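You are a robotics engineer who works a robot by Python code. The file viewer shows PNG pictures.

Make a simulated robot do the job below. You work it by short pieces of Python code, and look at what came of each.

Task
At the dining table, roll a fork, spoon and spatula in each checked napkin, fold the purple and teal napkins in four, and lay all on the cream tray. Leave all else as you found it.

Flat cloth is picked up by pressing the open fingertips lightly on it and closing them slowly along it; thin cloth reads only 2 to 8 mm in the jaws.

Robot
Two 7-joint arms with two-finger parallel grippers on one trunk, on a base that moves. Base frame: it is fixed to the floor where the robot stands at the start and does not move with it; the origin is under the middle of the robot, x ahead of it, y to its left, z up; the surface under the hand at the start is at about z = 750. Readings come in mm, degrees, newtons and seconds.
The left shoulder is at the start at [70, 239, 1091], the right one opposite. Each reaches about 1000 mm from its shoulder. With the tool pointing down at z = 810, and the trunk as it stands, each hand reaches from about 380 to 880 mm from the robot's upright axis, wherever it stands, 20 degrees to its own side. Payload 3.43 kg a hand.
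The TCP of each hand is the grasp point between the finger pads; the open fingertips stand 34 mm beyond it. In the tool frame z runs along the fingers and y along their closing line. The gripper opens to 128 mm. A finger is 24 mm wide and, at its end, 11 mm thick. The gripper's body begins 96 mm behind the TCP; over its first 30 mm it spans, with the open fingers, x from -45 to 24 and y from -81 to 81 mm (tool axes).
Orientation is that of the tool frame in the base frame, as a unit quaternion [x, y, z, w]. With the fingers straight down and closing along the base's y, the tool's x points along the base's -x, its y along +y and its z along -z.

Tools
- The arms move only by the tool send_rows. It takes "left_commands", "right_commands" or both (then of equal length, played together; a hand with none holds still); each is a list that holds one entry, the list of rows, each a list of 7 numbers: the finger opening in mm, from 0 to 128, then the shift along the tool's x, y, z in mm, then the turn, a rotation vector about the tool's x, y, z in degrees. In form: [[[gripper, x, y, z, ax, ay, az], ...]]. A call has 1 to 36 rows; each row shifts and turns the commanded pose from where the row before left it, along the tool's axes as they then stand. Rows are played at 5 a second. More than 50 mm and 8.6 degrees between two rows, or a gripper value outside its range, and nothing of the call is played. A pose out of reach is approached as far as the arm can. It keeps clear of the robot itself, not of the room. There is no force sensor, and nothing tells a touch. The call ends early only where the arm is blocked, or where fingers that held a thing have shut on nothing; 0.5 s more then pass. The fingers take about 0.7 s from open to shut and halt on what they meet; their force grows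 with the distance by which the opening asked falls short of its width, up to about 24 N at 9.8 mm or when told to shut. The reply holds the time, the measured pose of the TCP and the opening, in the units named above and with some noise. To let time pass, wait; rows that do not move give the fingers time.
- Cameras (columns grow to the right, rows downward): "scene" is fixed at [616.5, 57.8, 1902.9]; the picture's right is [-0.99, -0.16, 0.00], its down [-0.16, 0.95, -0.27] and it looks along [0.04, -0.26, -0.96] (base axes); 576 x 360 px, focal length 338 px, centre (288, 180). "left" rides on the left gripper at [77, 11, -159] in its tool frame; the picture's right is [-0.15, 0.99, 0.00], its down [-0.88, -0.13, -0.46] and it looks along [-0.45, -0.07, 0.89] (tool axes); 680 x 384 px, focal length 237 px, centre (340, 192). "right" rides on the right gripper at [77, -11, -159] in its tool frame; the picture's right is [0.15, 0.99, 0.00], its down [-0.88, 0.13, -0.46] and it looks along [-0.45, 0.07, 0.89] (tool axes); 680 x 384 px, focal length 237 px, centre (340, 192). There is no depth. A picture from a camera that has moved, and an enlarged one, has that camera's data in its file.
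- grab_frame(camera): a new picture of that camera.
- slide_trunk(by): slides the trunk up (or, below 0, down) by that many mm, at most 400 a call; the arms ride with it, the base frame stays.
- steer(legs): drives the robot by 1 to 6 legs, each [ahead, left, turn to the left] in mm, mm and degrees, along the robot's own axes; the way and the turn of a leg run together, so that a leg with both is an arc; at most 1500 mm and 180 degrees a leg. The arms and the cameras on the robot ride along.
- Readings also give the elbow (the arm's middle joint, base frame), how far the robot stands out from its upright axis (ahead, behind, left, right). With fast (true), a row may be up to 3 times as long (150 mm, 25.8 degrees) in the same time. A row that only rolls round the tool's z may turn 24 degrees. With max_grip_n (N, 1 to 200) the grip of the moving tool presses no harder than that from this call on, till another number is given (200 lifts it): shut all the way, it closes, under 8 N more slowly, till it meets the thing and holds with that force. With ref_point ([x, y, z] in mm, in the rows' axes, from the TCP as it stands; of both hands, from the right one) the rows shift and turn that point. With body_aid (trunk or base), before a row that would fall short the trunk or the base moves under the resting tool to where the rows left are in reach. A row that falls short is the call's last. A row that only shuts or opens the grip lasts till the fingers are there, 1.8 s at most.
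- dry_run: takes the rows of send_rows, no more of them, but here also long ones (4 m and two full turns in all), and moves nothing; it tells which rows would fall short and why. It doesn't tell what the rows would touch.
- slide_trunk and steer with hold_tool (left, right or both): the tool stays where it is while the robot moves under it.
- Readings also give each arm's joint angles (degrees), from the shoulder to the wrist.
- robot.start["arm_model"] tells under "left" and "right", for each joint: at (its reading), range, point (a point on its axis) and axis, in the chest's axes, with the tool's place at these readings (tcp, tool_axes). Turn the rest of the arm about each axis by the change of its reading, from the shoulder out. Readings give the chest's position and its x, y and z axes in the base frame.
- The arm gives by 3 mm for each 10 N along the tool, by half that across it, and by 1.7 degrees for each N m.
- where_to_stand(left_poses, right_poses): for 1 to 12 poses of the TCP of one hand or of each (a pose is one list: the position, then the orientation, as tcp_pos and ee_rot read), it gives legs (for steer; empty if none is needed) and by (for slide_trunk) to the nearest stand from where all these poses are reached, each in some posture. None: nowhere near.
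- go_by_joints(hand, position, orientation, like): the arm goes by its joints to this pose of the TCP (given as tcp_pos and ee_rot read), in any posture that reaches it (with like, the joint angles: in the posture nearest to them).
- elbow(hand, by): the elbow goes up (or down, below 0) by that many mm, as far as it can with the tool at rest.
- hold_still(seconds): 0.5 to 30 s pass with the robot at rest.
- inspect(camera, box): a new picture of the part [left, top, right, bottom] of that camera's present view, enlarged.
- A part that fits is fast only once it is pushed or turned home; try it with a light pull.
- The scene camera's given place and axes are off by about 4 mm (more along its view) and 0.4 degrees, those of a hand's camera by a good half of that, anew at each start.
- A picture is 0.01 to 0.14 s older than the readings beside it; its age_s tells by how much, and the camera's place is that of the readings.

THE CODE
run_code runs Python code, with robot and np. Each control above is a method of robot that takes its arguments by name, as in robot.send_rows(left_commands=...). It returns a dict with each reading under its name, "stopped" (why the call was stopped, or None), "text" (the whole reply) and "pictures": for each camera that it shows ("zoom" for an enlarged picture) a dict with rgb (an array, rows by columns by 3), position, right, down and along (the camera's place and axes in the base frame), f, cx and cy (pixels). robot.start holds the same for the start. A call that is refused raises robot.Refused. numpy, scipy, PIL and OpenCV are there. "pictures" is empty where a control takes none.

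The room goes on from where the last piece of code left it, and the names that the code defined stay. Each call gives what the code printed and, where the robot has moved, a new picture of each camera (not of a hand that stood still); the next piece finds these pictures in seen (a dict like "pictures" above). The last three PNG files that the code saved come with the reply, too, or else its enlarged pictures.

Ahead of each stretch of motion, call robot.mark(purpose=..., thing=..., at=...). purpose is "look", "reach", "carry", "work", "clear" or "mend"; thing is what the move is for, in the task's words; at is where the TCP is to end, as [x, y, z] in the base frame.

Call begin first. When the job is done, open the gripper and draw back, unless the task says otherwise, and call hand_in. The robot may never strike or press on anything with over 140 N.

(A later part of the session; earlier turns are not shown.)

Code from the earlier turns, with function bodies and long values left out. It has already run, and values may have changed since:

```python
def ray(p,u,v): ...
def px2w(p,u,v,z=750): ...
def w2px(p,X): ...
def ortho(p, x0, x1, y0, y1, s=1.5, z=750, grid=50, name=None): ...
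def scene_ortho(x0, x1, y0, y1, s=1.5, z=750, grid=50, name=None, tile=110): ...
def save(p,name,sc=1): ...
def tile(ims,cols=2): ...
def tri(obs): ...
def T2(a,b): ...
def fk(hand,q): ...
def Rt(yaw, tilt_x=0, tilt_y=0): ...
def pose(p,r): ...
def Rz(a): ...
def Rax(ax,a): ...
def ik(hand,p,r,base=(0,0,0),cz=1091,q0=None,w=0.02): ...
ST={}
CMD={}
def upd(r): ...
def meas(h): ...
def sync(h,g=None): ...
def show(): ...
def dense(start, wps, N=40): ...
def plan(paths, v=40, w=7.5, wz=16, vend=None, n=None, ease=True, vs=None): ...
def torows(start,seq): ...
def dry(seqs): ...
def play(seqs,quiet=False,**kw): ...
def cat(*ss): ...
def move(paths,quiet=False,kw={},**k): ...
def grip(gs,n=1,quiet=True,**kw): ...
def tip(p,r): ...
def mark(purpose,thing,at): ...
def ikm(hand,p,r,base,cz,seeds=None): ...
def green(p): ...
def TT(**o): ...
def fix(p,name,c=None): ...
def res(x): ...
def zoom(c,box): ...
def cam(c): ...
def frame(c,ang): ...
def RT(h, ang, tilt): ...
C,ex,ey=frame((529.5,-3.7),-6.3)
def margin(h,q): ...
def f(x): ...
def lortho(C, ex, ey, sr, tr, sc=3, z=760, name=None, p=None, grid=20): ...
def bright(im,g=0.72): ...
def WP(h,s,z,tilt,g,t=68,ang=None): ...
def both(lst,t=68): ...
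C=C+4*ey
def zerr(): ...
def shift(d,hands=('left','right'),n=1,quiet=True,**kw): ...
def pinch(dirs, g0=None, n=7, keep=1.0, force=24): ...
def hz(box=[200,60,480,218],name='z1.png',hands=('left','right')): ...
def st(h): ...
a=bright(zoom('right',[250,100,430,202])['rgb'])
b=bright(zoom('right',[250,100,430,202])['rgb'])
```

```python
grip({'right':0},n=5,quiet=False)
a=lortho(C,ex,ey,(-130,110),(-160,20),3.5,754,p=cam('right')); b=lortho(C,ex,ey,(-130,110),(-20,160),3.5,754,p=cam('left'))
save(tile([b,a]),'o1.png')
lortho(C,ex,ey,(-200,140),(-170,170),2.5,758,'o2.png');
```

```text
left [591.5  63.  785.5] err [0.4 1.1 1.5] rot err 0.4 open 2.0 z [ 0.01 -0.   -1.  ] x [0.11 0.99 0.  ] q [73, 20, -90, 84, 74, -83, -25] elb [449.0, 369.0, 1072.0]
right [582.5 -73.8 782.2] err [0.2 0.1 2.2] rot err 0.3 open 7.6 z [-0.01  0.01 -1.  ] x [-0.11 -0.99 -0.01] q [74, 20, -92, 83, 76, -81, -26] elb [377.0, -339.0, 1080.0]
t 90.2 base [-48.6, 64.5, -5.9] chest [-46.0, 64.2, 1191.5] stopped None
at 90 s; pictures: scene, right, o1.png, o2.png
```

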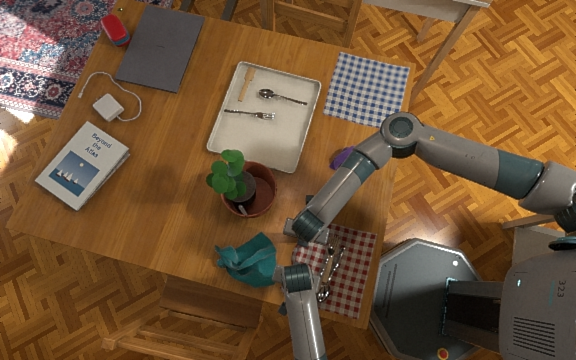

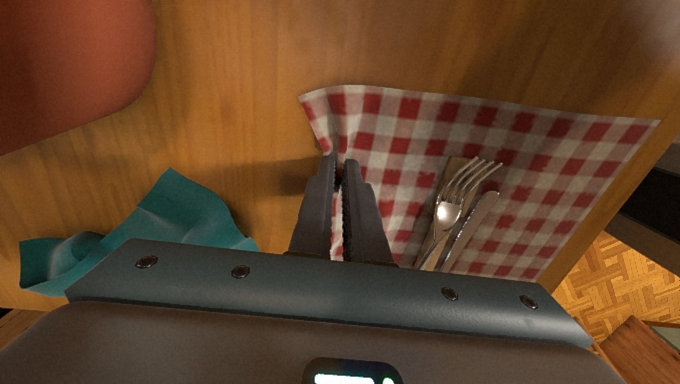

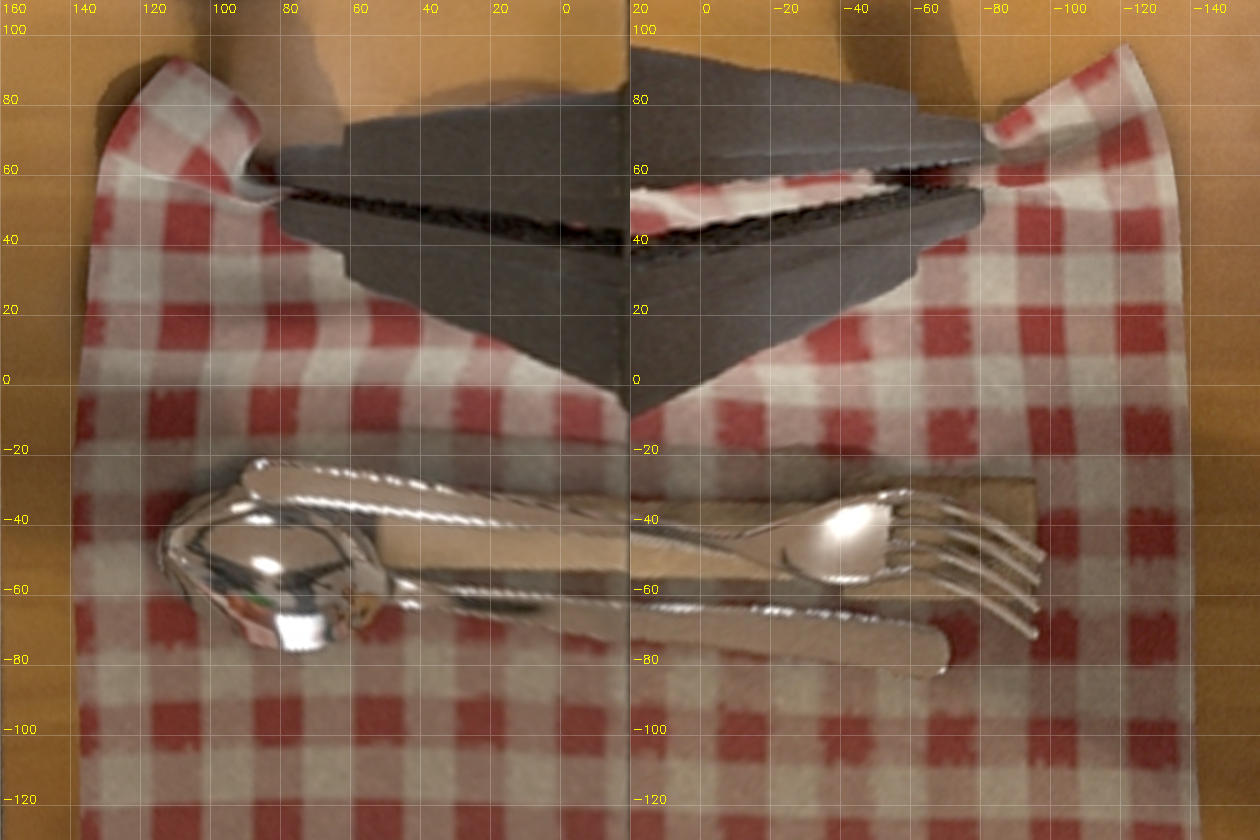

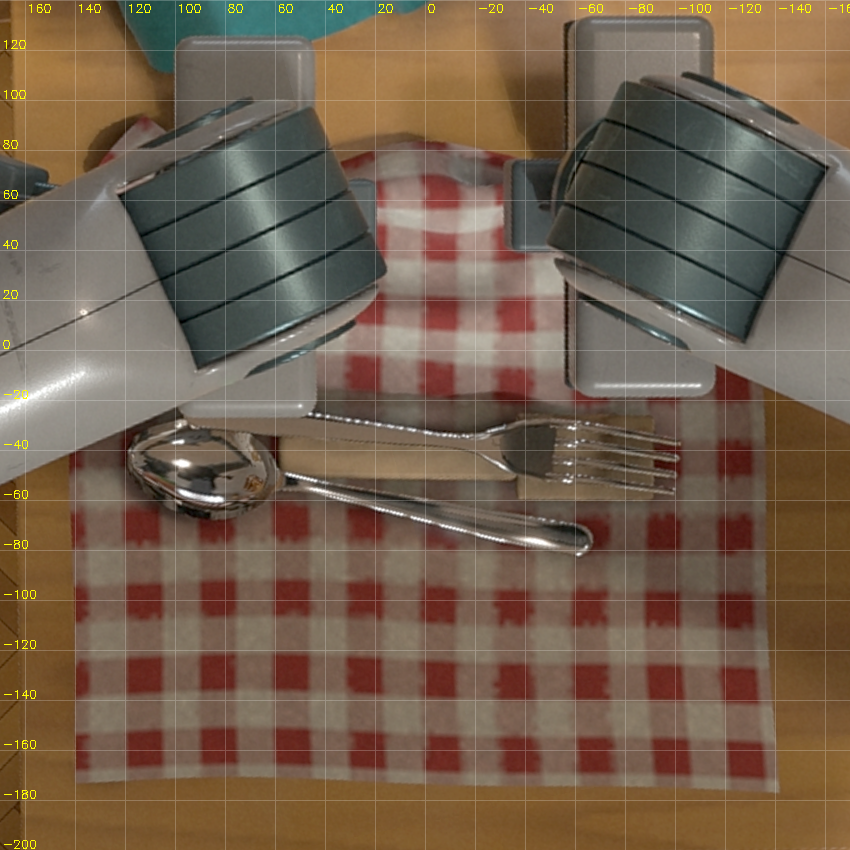

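```python
mark('mend','red checked napkin',WP('right',-50,790,0,0)[0])
play(plan({'left':[WP('left',72,750,0,40)],'right':[WP('right',62,746.3,-0.3,40)]},n=4))
s=plan({'left':[WP('left',70,785,0,50),WP('left',-40,800,0,80,t=78)],'right':[WP('right',60,785,0,50),WP('right',-50,800,0,84,t=52)]},vs=[25,40])
play(s)
a=lortho(C,ex,ey,(-150,120),(-160,20),3,756,p=cam('right')); b=lortho(C,ex,ey,(-150,120),(-20,160),3,756,p=cam('left'))
save(tile([b,a]),'o1.png')
```

```text
left [607.9  61.1 785.6] err [-1.1  1.1  1.6] rot err 0.2 open 39.9 z [ 0. -0. -1.] x [0.11 0.99 0.  ] q [73, 19, -89, 80, 75, -83, -28] elb [451.0, 360.0, 1073.0]
right [583.3 -74.2 782.2] err [-1.  -0.1  1.9] rot err 0.3 open 39.6 z [-0.01  0.01 -1.  ] x [-0.11 -0.99 -0.01] q [74, 20, -92, 83, 77, -81, -26] elb [377.0, -339.0, 1080.0]
t 91.5 base [-48.6, 64.5, -5.9] chest [-46.3, 64.1, 1191.5] stopped None
left [499.1  83.5 834.3] err [0.4 1.3 0.3] rot err 0.2 open 80.9 z [ 0.  0. -1.] x [0.11 0.99 0.  ] q [75, 26, -89, 107, 75, -88, -10] elb [442.0, 417.0, 1090.0]
right [474.2 -46.1 834.6] err [-0.3 -0.2  0.6] rot err 0.2 open 84.5 z [ 0.  0. -1.] x [-0.11 -0.99 -0.  ] q [77, 24, -92, 108, 76, -87, -6] elb [369.0, -368.0, 1099.0]
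t 93.6 base [-48.6, 64.5, -5.9] chest [-46.0, 64.3, 1191.9] stopped None
at 94 s; pictures: scene, right, left, o1.png
```

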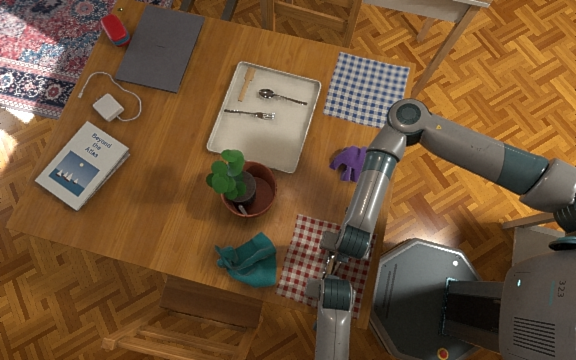

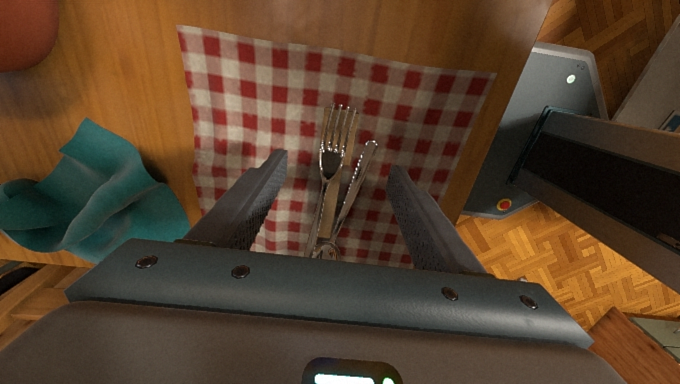

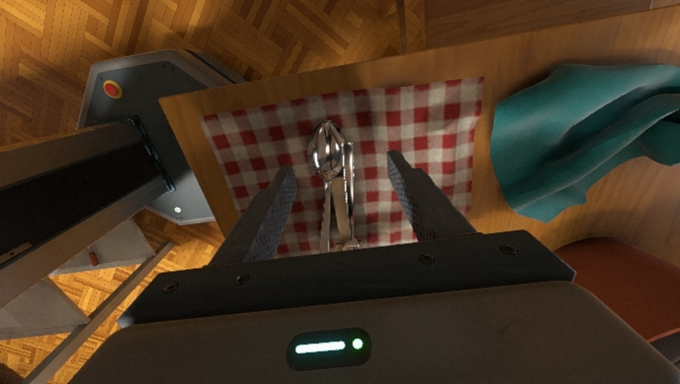

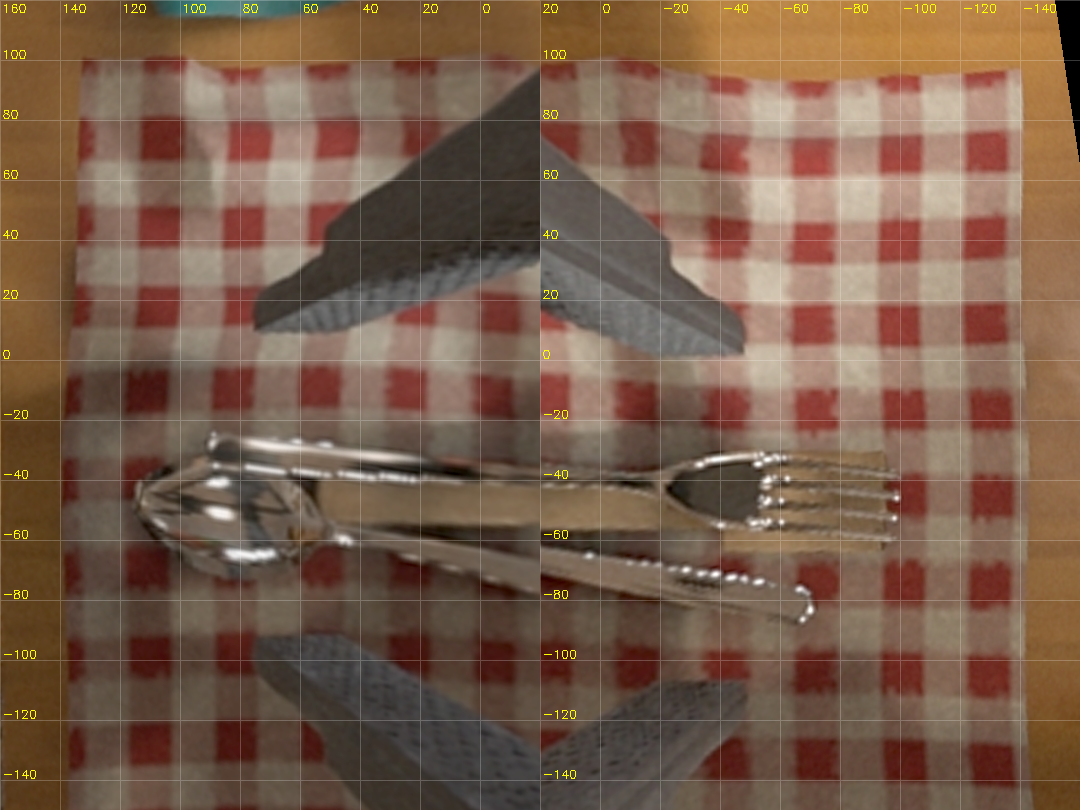

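```python
ZC={'left':751.5,'right':748.2}; ZE={'left':0.0,'right':0.6}
def W2(h,s,dz,tilt,g,t): return WP(h,s,ZC[h]-ZE[h]+dz,tilt,g,t=t)
move({'left':[W2('left',-48,25,0,72,82),W2('left',-48,3.2,0,72,82)],'right':[W2('right',-57,25,0,80,50),W2('right',-57,3.0,0,80,50)]},vs=[25,12],quiet=True)
print(zerr())
play(plan({'left':[W2('left',-36,3.2,0,46,82),W2('left',9,3.2,0,46,76)],'right':[W2('right',-40,3.0,0,46,50),W2('right',9,3.0,0,46,56)]},v=8),max_grip_n=4)
a=lortho(C,ex,ey,(-150,120),(-160,20),3,756,p=cam('right')); b=lortho(C,ex,ey,(-150,120),(-20,160),3,756,p=cam('left'))
save(tile([b,a]),'o1.png')
```

```text
{'left': (np.float64(754.6), np.float64(-0.1)), 'right': (np.float64(752.0), np.float64(1.4))}
left [547.7  75.7 788.5] err [ 0.5  0.9 -0.2] rot err 0.4 open 44.9 z [-0.    0.01 -1.  ] x [0.11 0.99 0.01] q [72, 23, -90, 94, 73, -85, -18] elb [443.0, 395.0, 1069.0]
right [532.9 -56.7 785.9] err [ 0.2 -0.3  1.3] rot err 0.4 open 46.9 z [-0.  0. -1.] x [-0.11 -0.99 -0.  ] q [74, 22, -93, 94, 75, -82, -17] elb [371.0, -352.0, 1079.0]
t 97.5 base [-48.6, 64.5, -5.9] chest [-45.7, 64.2, 1191.2] stopped None
at 98 s; pictures: scene, right, left, o1.png
```

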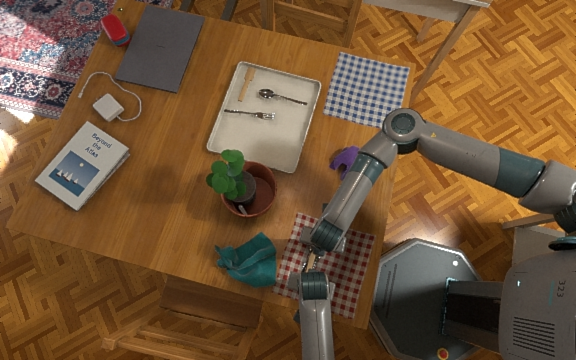

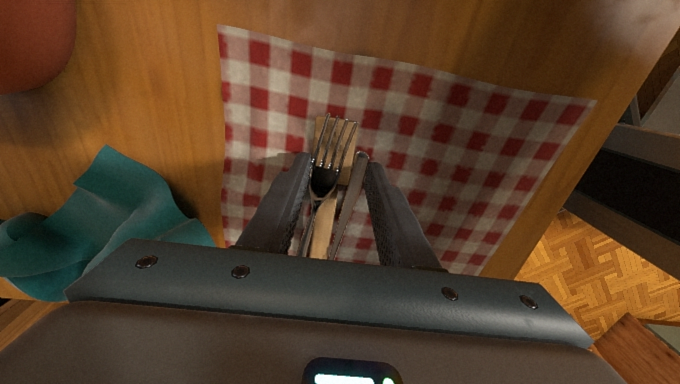

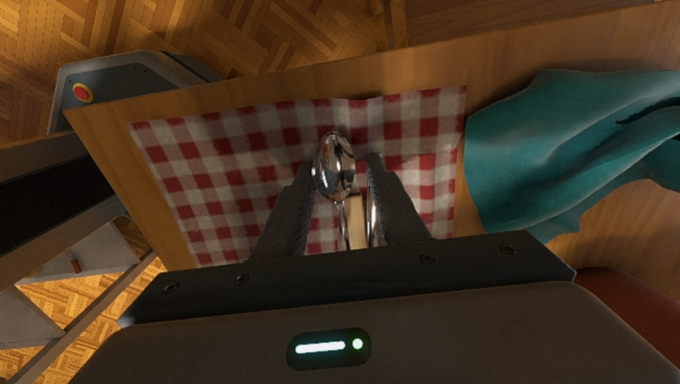

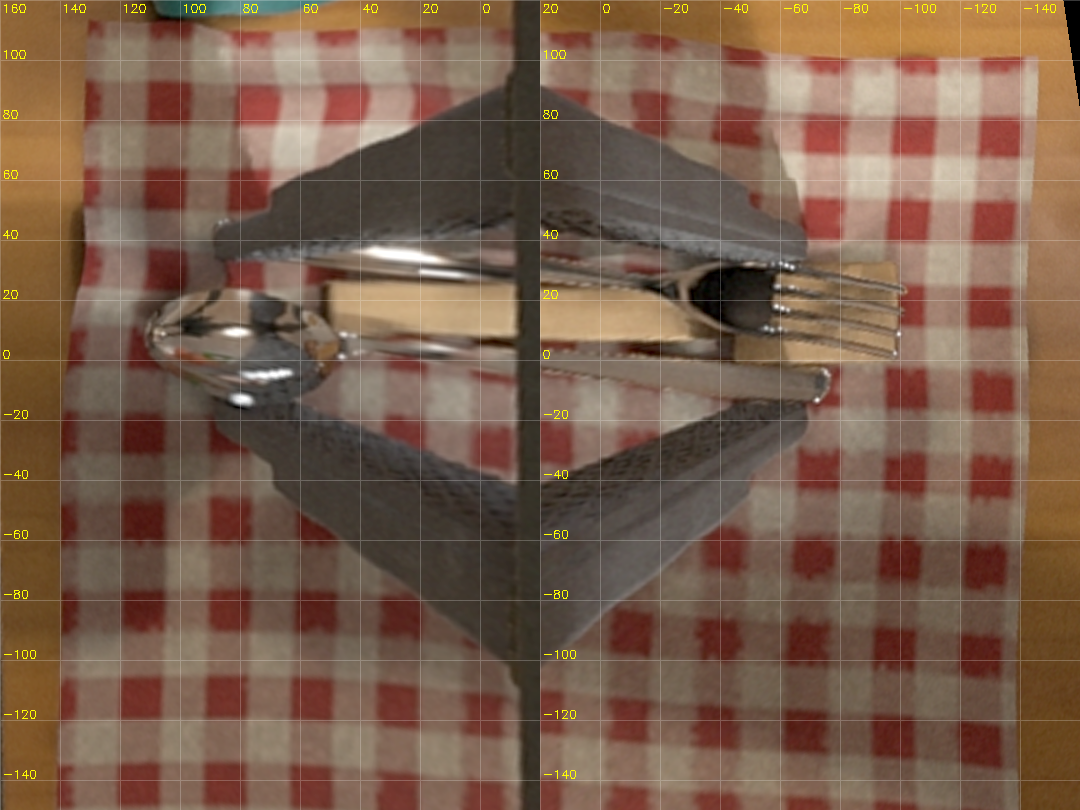

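```python
mark('reach','red checked napkin',W2('right',70,0,0,40,68)[0])
move({'left':[W2('left',9,4,0,54,76),W2('left',12,34,0,54,74),W2('left',60,38,0,44,66),W2('left',79,14,0,40,64)],
      'right':[W2('right',9,4,0,54,56),W2('right',12,34,0,54,58),W2('right',52,38,0,44,66),W2('right',70,14,0,40,68)]},vs=[10,22,35,22])
def views(sr=(-150,130),z=756,name='o1.png',sc=3):
    a=lortho(C,ex,ey,sr,(-165,15),sc,z,p=cam('right')); b=lortho(C,ex,ey,sr,(-15,165),sc,z,p=cam('left'))
    save(tile([b,a]),name)
views(z=752)
```

```text
left [616.1  55.9 799.1] err [ 0.6  0.7 -0.4] rot err 0.3 open 39.6 z [-0.  0. -1.] x [0.11 0.99 0.  ] q [75, 18, -89, 79, 76, -84, -28] elb [455.0, 352.0, 1083.0]
right [591.8 -74.6 796.4] err [-0.3  0.4  0.8] rot err 0.1 open 38.9 z [-0. -0. -1.] x [-0.11 -0.99  0.  ] q [76, 20, -91, 82, 77, -82, -26] elb [380.0, -336.0, 1089.0]
t 99.6 base [-48.6, 64.5, -5.9] chest [-45.3, 64.0, 1192.0] stopped None
at 100 s; pictures: scene, right, left, o1.png
```

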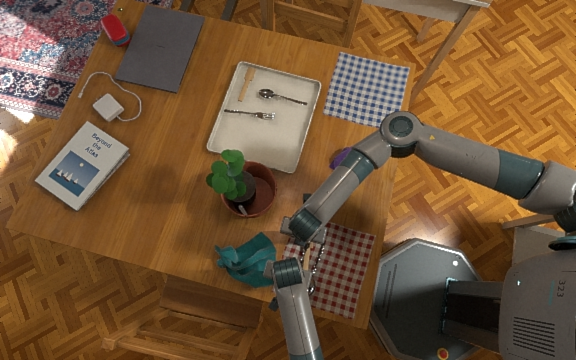

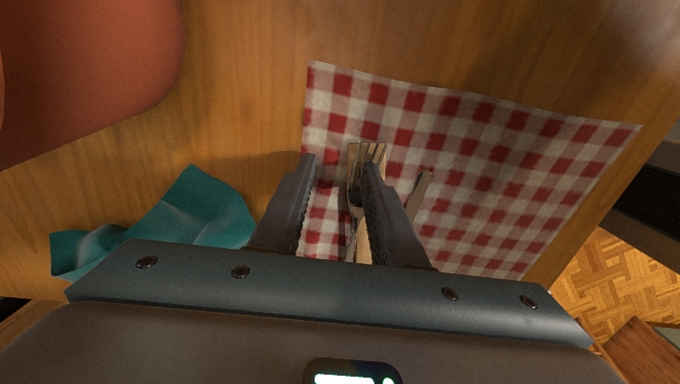

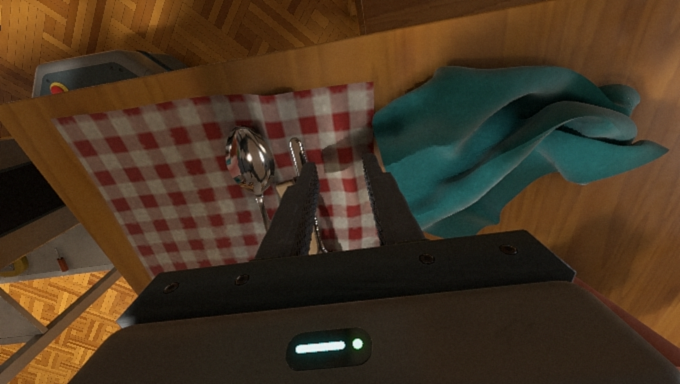

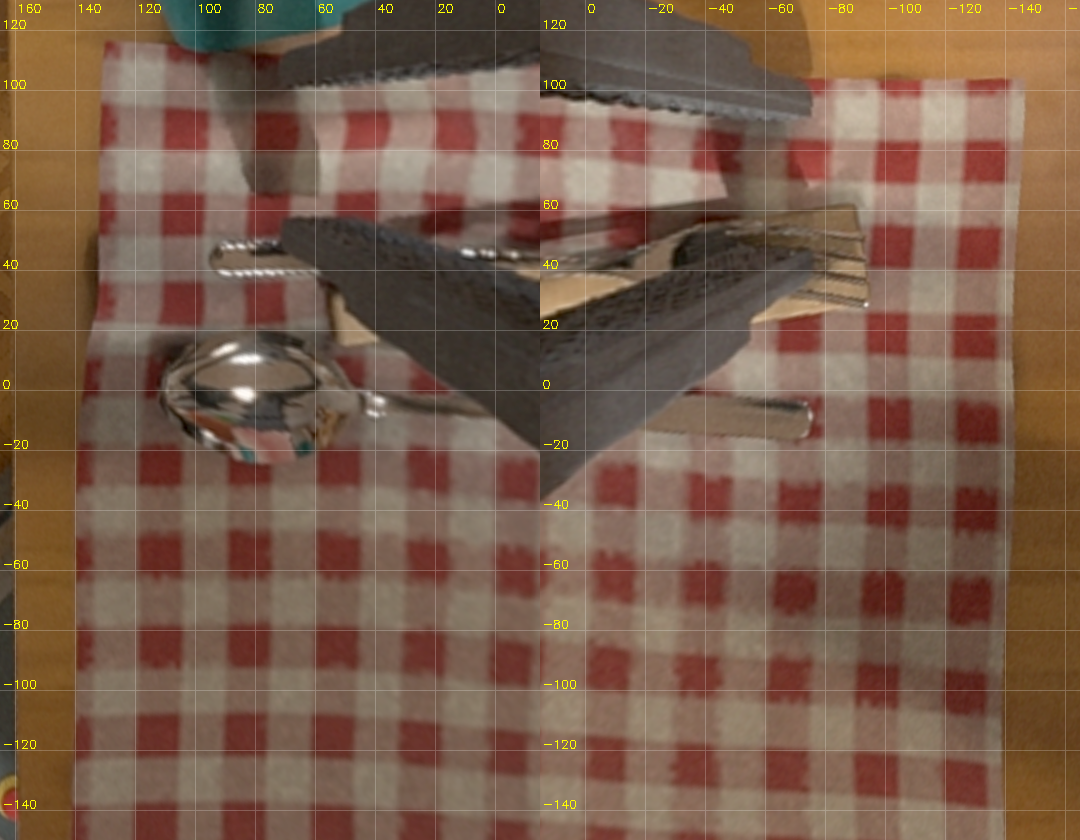

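```python
move({'left':[W2('left',80,22,0,40,90),W2('left',80,12,0,38,113)],'right':[W2('right',72,30,0,40,85),W2('right',73,12,0,38,114)]},v=20)
views(z=752)
lortho(C,ex,ey,(-200,140),(-170,170),2.5,758,'o2.png');
```

```text
left [622.1 104.6 798.3] err [0.2 0.8 0.8] rot err 0.3 open 39.6 z [-0.  0. -1.] x [0.11 0.99 0.  ] q [74, 23, -88, 82, 76, -84, -31] elb [447.0, 393.0, 1083.0]
right [ 590.  -120.8  795. ] err [0.  0.2 1.4] rot err 0.2 open 38.9 z [-0. -0. -1.] x [-0.11 -0.99  0.  ] q [76, 25, -92, 84, 78, -81, -29] elb [366.0, -371.0, 1093.0]
t 102.2 base [-48.6, 64.5, -5.9] chest [-45.5, 64.1, 1191.7] stopped None
at 102 s; pictures: scene, right, left, o1.png, o2.png
```

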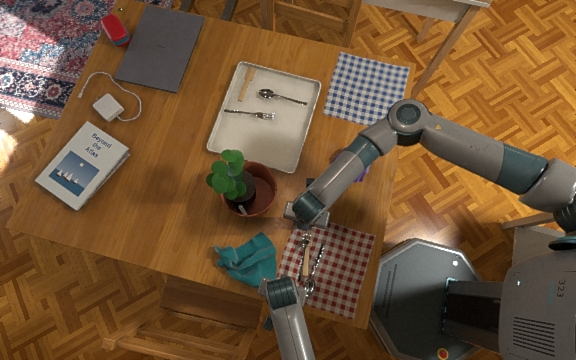

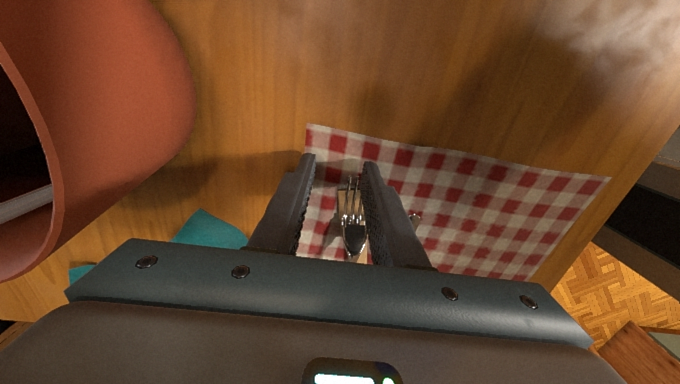

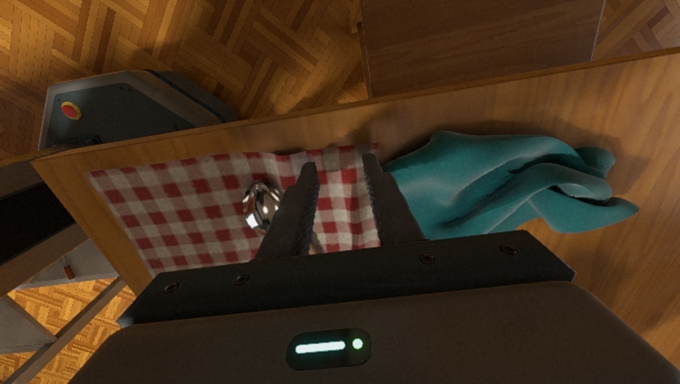

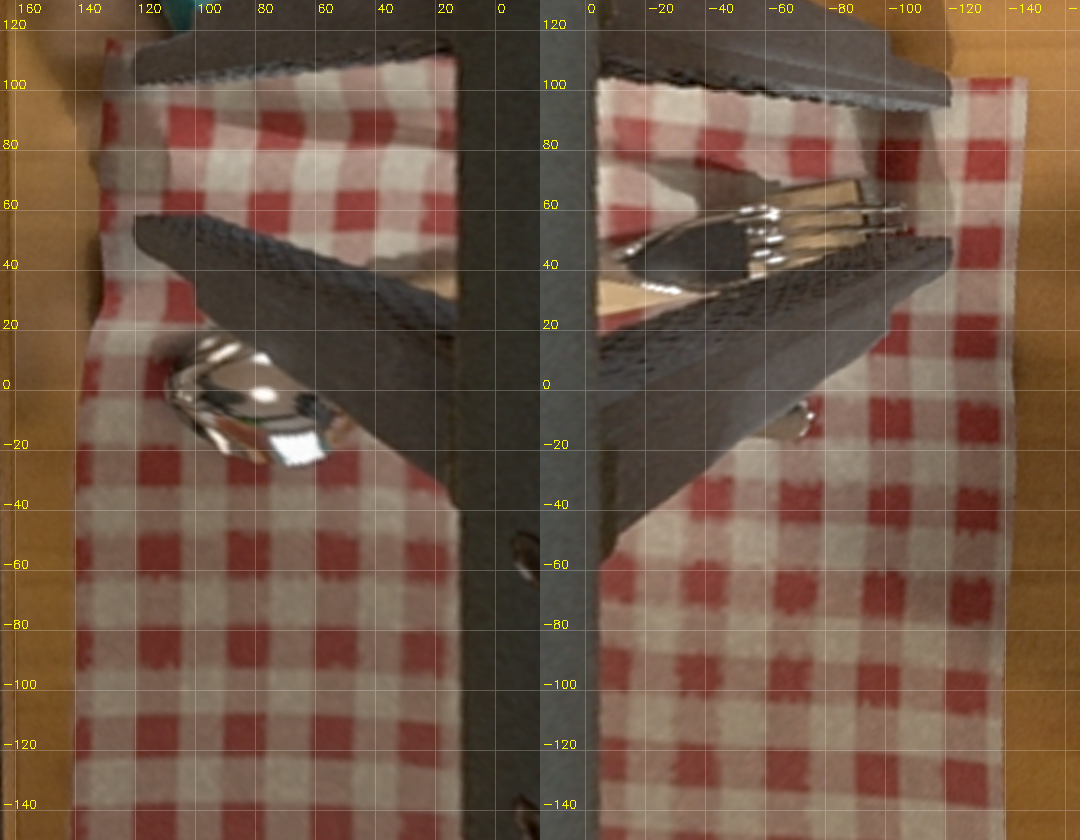

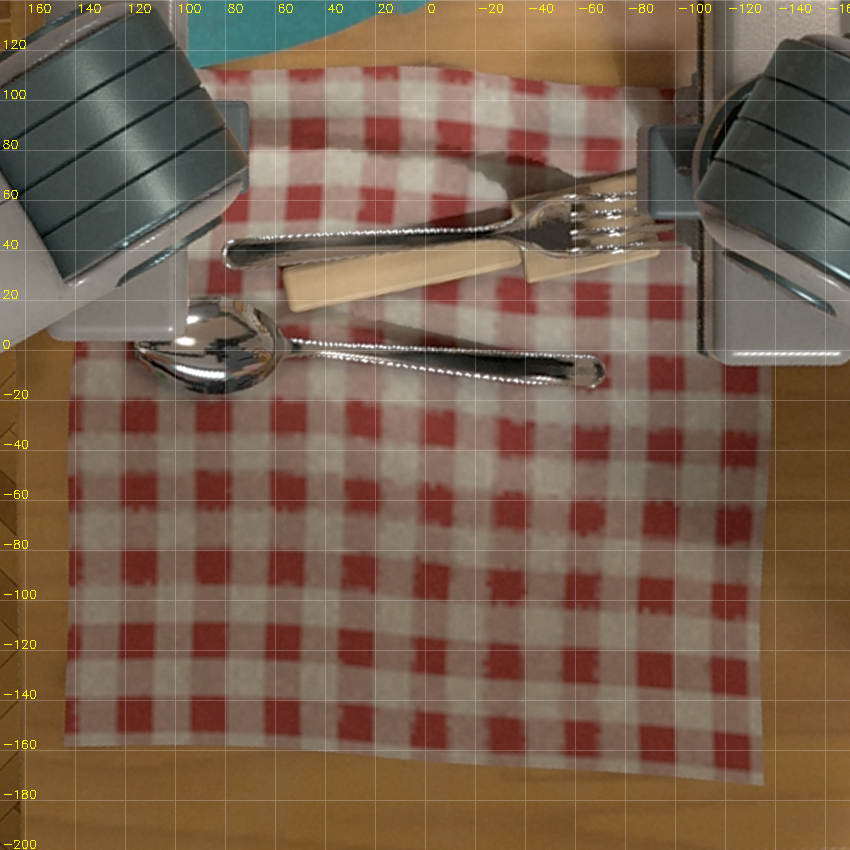

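```python
mark('work','red checked napkin',WP('right',-8,783,45,0,t=118)[0])
move({'left':[WP('left',81,753,-0.2,38,t=113),WP('left',81,749.3,-0.2,38,t=113)],'right':[WP('right',74,750,-0.2,38,t=119),WP('right',74,745.2,-0.2,38,t=119)]},vs=[10,4],quiet=True)
print(zerr())
seq={h:[(CMD[h][0],CMD[h][1],g) for g in (34,30,26,22,18,14,10,5,0,0)] for h in('left','right')}
play(seq,max_grip_n=12)
hz(name='z1.png')
if min(ST['left_opening'],ST['right_opening'])>0.8:
    play(plan({'left':[W2('left',74,20,5,0,113),W2('left',52,38,18,0,113),W2('left',22,40,33,0,113),W2('left',-2,33,45,0,113)],
           'right':[W2('right',68,20,5,0,119),W2('right',46,38,18,0,119),W2('right',16,40,33,0,119),W2('right',-8,33,45,0,119)]},v=12))
    lortho(C,ex,ey,(-200,140),(-170,170),2.5,765,'o2.png');
```

```text
{'left': (np.float64(751.7), np.float64(2.4)), 'right': (np.float64(750.7), np.float64(5.5))}
left [622.9 104.6 785.6] err [-0.1  0.9  2.3] rot err 0.4 open 2.3 z [ 0. -0. -1.] x [0.11 0.99 0.  ] q [73, 23, -88, 80, 75, -83, -32] elb [445.0, 391.0, 1075.0]
right [ 590.8 -125.4  784.1] err [0.2 0.7 4.9] rot err 0.5 open 0.0 z [ 0.    0.01 -1.  ] x [-0.11 -0.99 -0.01] q [75, 25, -92, 83, 77, -80, -30] elb [363.0, -372.0, 1086.0]
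t 121.2 base [-48.6, 64.5, -5.9] chest [-46.8, 64.3, 1191.7] stopped None
at 121 s; pictures: scene, right, left, z1.png
```

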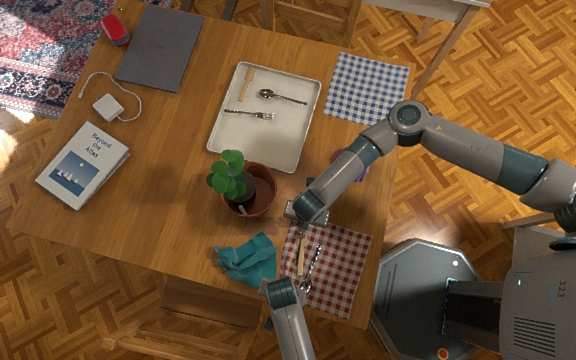

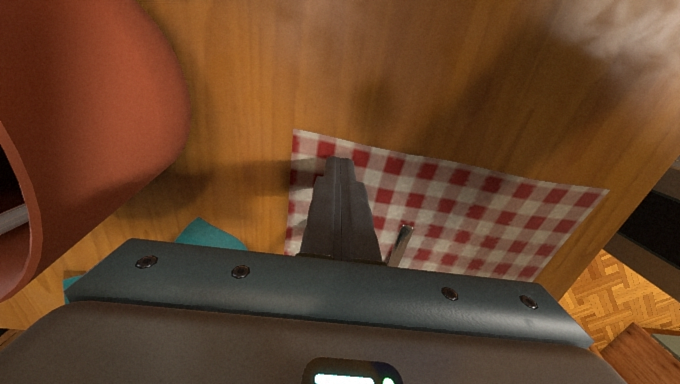

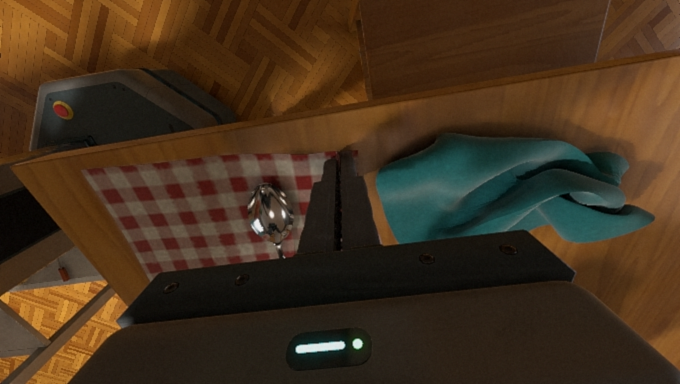

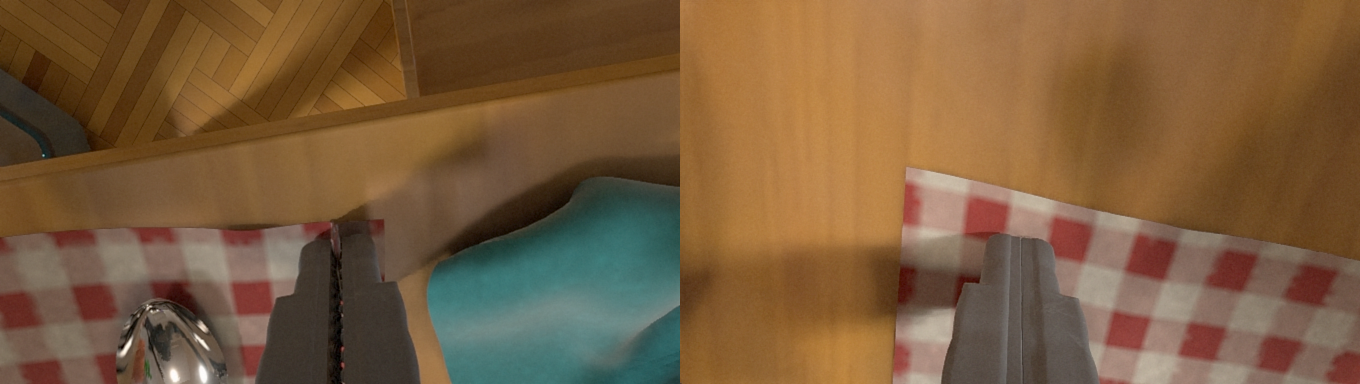

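```python
mark('mend','red checked napkin',W2('right',74,20,0,40,119)[0])
move({'right':[W2('right',74,8,0,0,119),W2('right',74,22,0,40,119)]},v=12)
pr_=cam('right')
a=lortho(C,ex,ey,(-60,130),(-165,15),4,752,p=pr_,name='o1.png')
sz=zoom('scene',[255,205,375,305]); lortho(C,ex,ey,(-200,140),(-170,170),2.5,758,'o2.png',p=sz);
```

```text
left [623.  104.6 785.6] err [0.  0.9 2.3] rot err 0.4 open 2.3 z [ 0. -0. -1.] x [0.11 0.99 0.  ] q [73, 23, -88, 81, 75, -83, -32] elb [445.0, 392.0, 1075.0]
right [ 590.  -125.8  804.6] err [-0.4  0.3  1. ] rot err 0.1 open 39.9 z [ 0. -0. -1.] x [-0.11 -0.99  0.  ] q [76, 26, -91, 85, 78, -82, -29] elb [364.0, -376.0, 1096.0]
t 122.5 base [-48.6, 64.5, -5.9] chest [-45.9, 64.1, 1191.6] stopped None
at 123 s; pictures: scene, right, o1.png, o2.png
```

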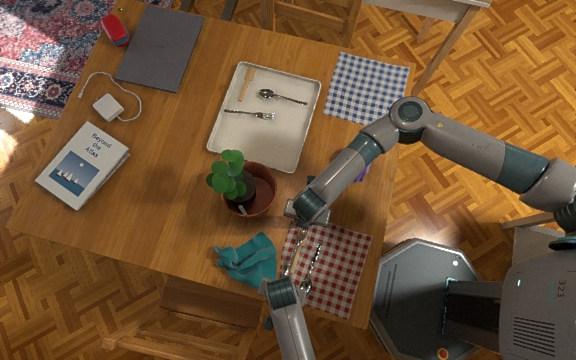

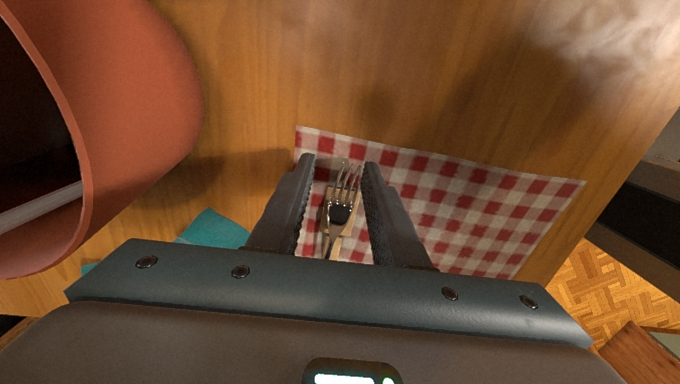

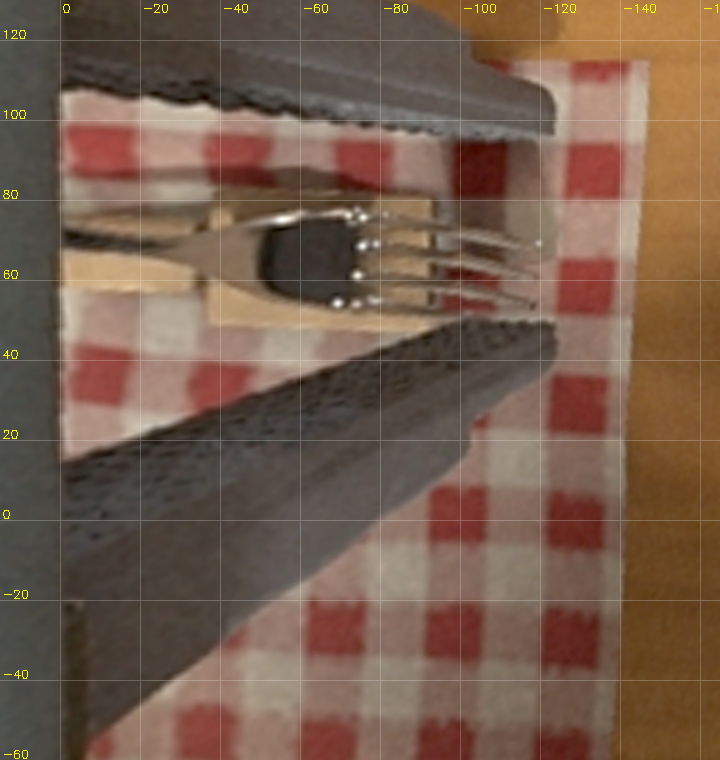

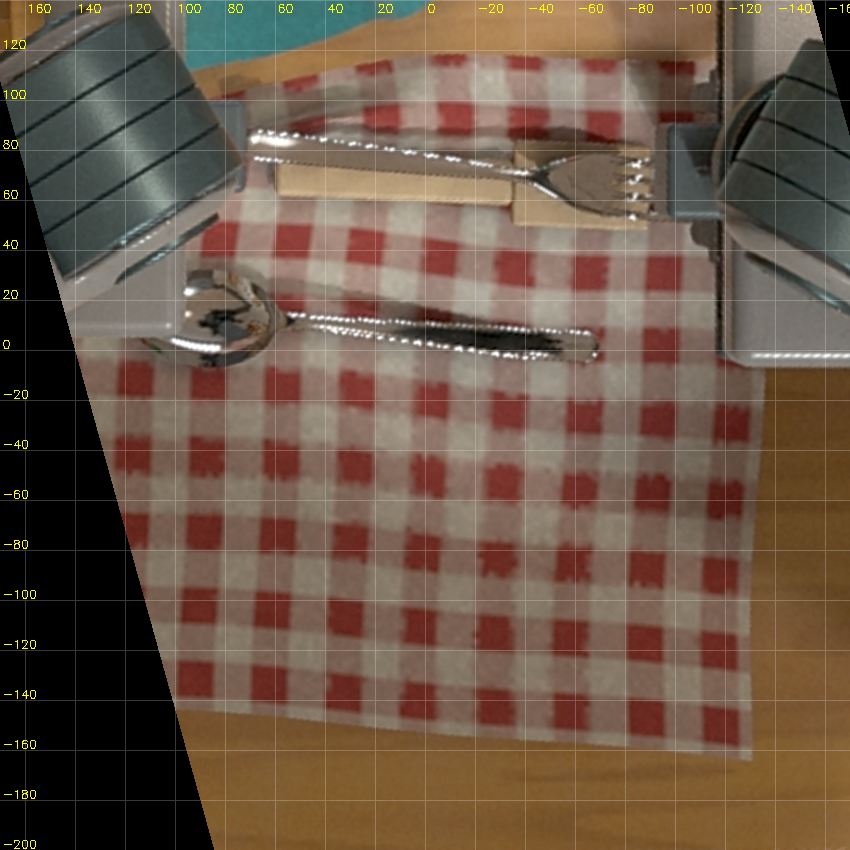

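```python
mark('mend','fork',W2('right',12,4,0,40,18)[0])
s=cat(plan({'right':[W2('right',65,42,0,70,90),W2('right',40,40,0,92,25),W2('right',38,14,0,92,18),W2('right',38,4,0,92,18)]},vs=[30,35,25,10]))
play(s,quiet=True)
play(plan({'right':[W2('right',11,4,0,38,18)]},n=6))
move({'right':[W2('right',11,5,0,48,18),W2('right',14,40,0,48,22),W2('right',70,42,0,40,100),W2('right',85,14,0,38,119)]},vs=[10,25,40,25])
pr_=cam('right')
a=lortho(C,ex,ey,(-60,130),(-165,15),4,752,p=pr_,name='o1.png')
sz=zoom('scene',[255,205,375,315]); lortho(C,ex,ey,(-200,140),(-170,170),2.5,758,'o2.png',p=sz);
```

```text
left [622.9 104.7 785.6] err [-0.1  1.   2.3] rot err 0.3 open 2.3 z [ 0. -0. -1.] x [ 0.11  0.99 -0.  ] q [73, 23, -88, 81, 75, -82, -32] elb [445.0, 392.0, 1075.0]
right [540.  -17.6 789.9] err [1.1 1.2 4.3] rot err 0.7 open 50.2 z [ 0.01 -0.   -1.  ] x [-0.11 -0.99 -0.  ] q [74, 17, -92, 91, 74, -83, -15] elb [384.0, -317.0, 1077.0]
t 126.1 base [-48.6, 64.5, -5.9] chest [-46.3, 64.5, 1191.7] stopped None
left [622.9 104.7 785.6] err [-0.1  1.   2.3] rot err 0.4 open 2.3 z [ 0. -0. -1.] x [0.11 0.99 0.  ] q [73, 23, -88, 81, 75, -83, -32] elb [445.0, 392.0, 1075.0]
right [ 601.  -127.5  797.2] err [-0.4 -0.2  1.6] rot err 0.2 open 39.6 z [ 0. -0. -1.] x [-0.11 -0.99 -0.  ] q [76, 25, -91, 82, 78, -81, -32] elb [367.0, -369.0, 1092.0]
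t 128.1 base [-48.6, 64.6, -5.9] chest [-45.9, 64.0, 1191.7] stopped None
at 129 s; pictures: scene, right, o1.png, o2.png
```

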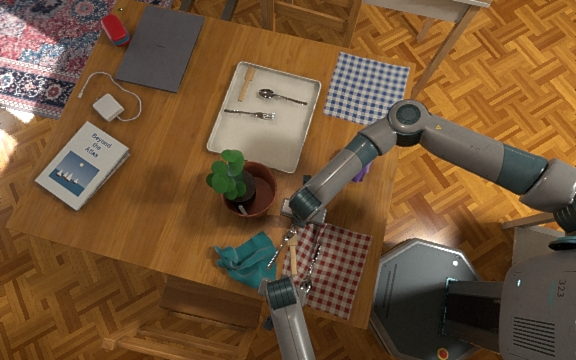

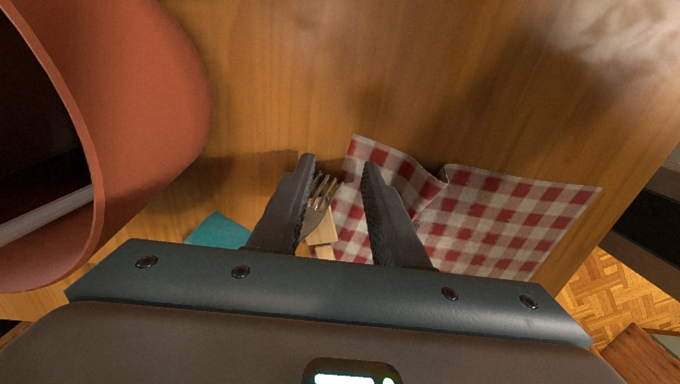

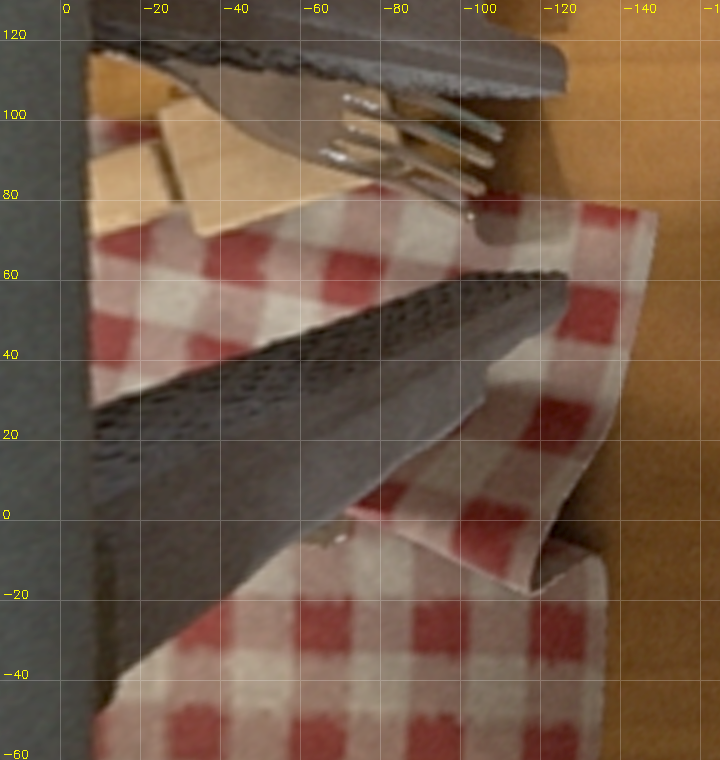

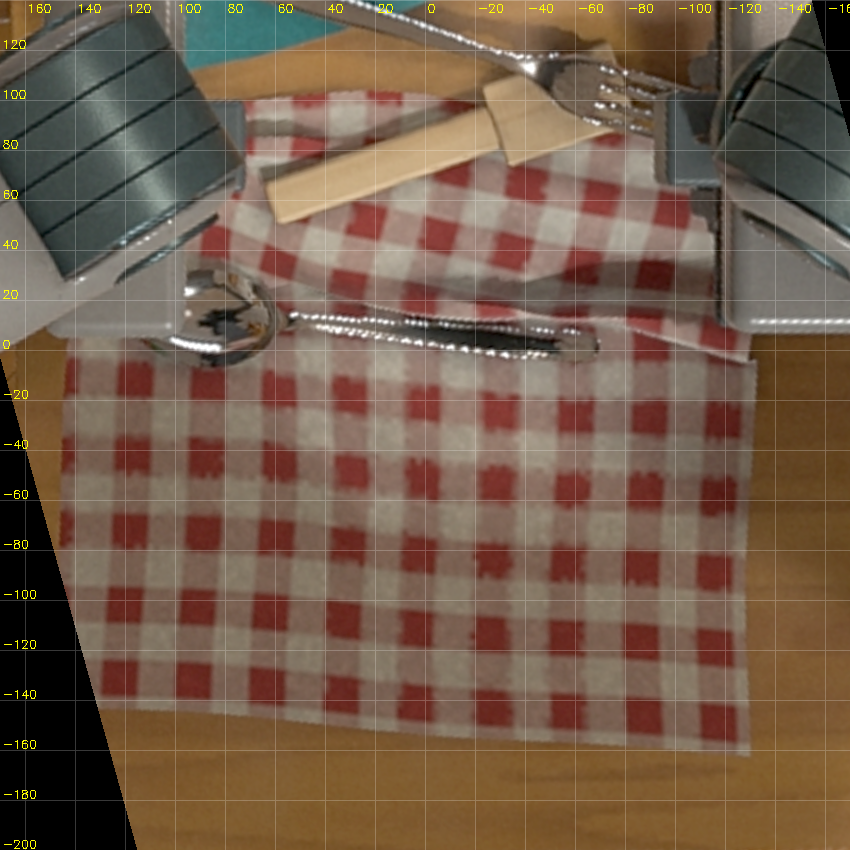

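```python
mark('mend','red checked napkin',W2('left',60,80,0,40,200)[0])
play(plan({'left':[WP('left',81,749.6,-0.2,32,t=113)]},n=3),quiet=True)
move({'left':[W2('left',78,40,0,36,115),W2('left',40,90,0,40,190)],'right':[W2('right',85,50,0,38,119),W2('right',40,90,0,40,170)]},vs=[22,35])
sz=zoom('scene',[245,200,385,320]); lortho(C,ex,ey,(-200,180),(-170,170),2.5,758,'o2.png',p=sz)
print(robot.grab_frame(camera='scene')['text'])
```

```text
left [590.9 185.4 875.6] err [0.4 0.7 0.1] rot err 0.2 open 38.3 z [ 0. -0. -1.] x [0.11 0.99 0.  ] q [79, 36, -86, 97, 81, -89, -29] elb [424.0, 483.0, 1126.0]
right [ 550.9 -172.7  872.1] err [-0.1  0.4  0.5] rot err 0.2 open 39.6 z [ 0. -0. -1.] x [-0.11 -0.99 -0.  ] q [81, 35, -89, 98, 82, -86, -27] elb [335.0, -436.0, 1136.0]
t 131.5 base [-48.6, 64.5, -5.9] chest [-45.5, 64.2, 1192.2] stopped None
taken
at 132 s; pictures: scene, right, left, o2.png
```

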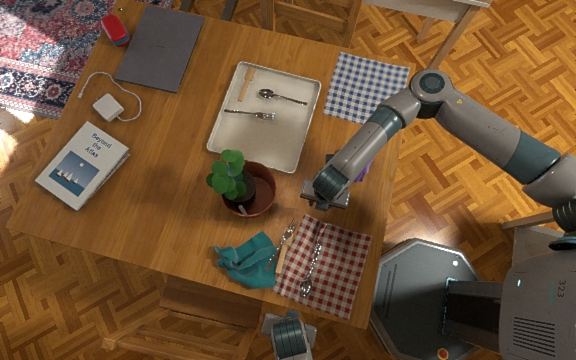

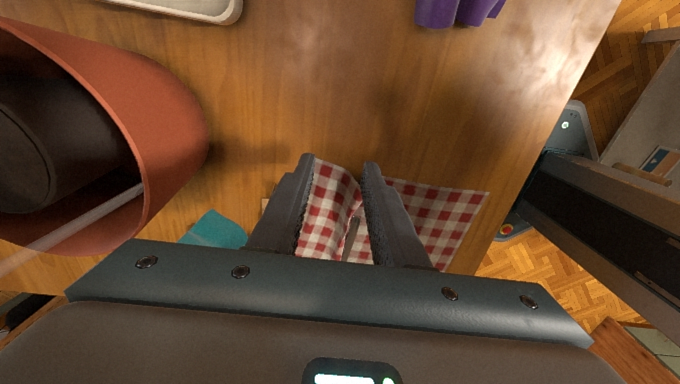

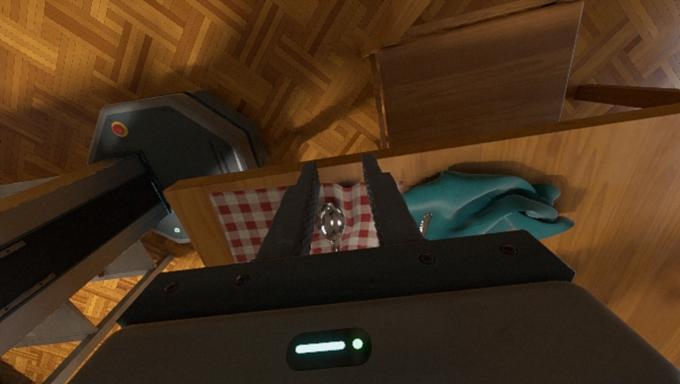

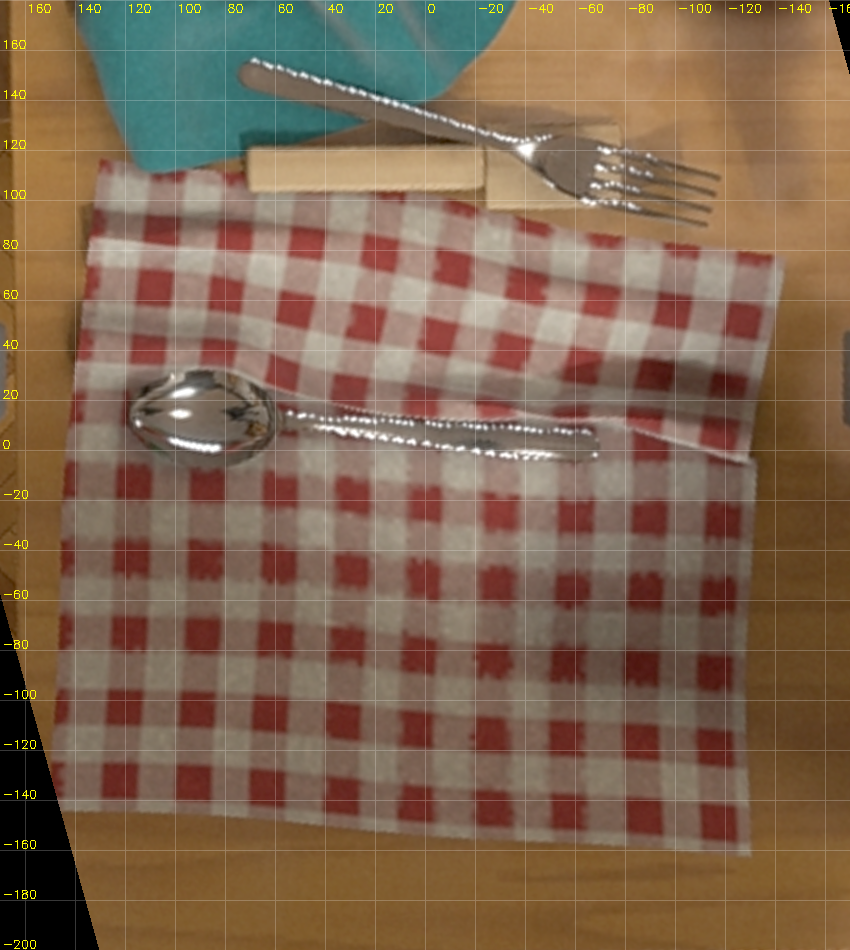

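```python
ZE={'left':0.3,'right':1.0}
mark('mend','red checked napkin',W2('right',9,0,0,126,112)[0])
move({'left':[W2('left',43,35,0,106,128),W2('left',43,5,0,106,126),W2('left',43,-2.3,0,106,126)],'right':[W2('right',18,40,0,85,114),W2('right',17.5,5,0,85,112),W2('right',17.5,-2.3,0,85,112)]},vs=[35,22,5],quiet=True)
print(zerr())
play(plan({'left':[W2('left',25,-2.3,0,128,126)],'right':[W2('right',9,-2.3,0,126,112)]},n=8,ease=False),quiet=True)
print(zerr())
move({'left':[W2('left',25,35,0,120,126),W2('left',70,70,0,70,130)],'right':[W2('right',9,35,0,120,112),W2('right',50,70,0,70,125)]},vs=[22,30])
sz=zoom('scene',[245,200,385,320]); lortho(C,ex,ey,(-210,180),(-170,170),2.5,758,'o2.png',p=sz)
views((-60,180),756)
```

```text
{'left': (np.float64(751.5), np.float64(2.6)), 'right': (np.float64(748.3), np.float64(3.4))}
{'left': (np.float64(751.6), np.float64(2.7)), 'right': (np.float64(748.3), np.float64(3.4))}
left [614.1 122.6 855.9] err [0.3 0.8 0.7] rot err 0.1 open 89.4 z [ 0.  0. -1.] x [0.11 0.99 0.  ] q [78, 27, -86, 88, 79, -88, -30] elb [447.0, 419.0, 1112.0]
right [ 565.7 -129.4  852.3] err [-0.2  0.1  1.1] rot err 0.2 open 87.5 z [-0. -0. -1.] x [-0.11 -0.99  0.  ] q [79, 29, -89, 93, 80, -86, -26] elb [358.0, -397.0, 1121.0]
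t 137.4 base [-48.6, 64.5, -5.9] chest [-45.4, 64.1, 1191.9] stopped None
at 138 s; pictures: scene, right, left, o2.png, o1.png
```

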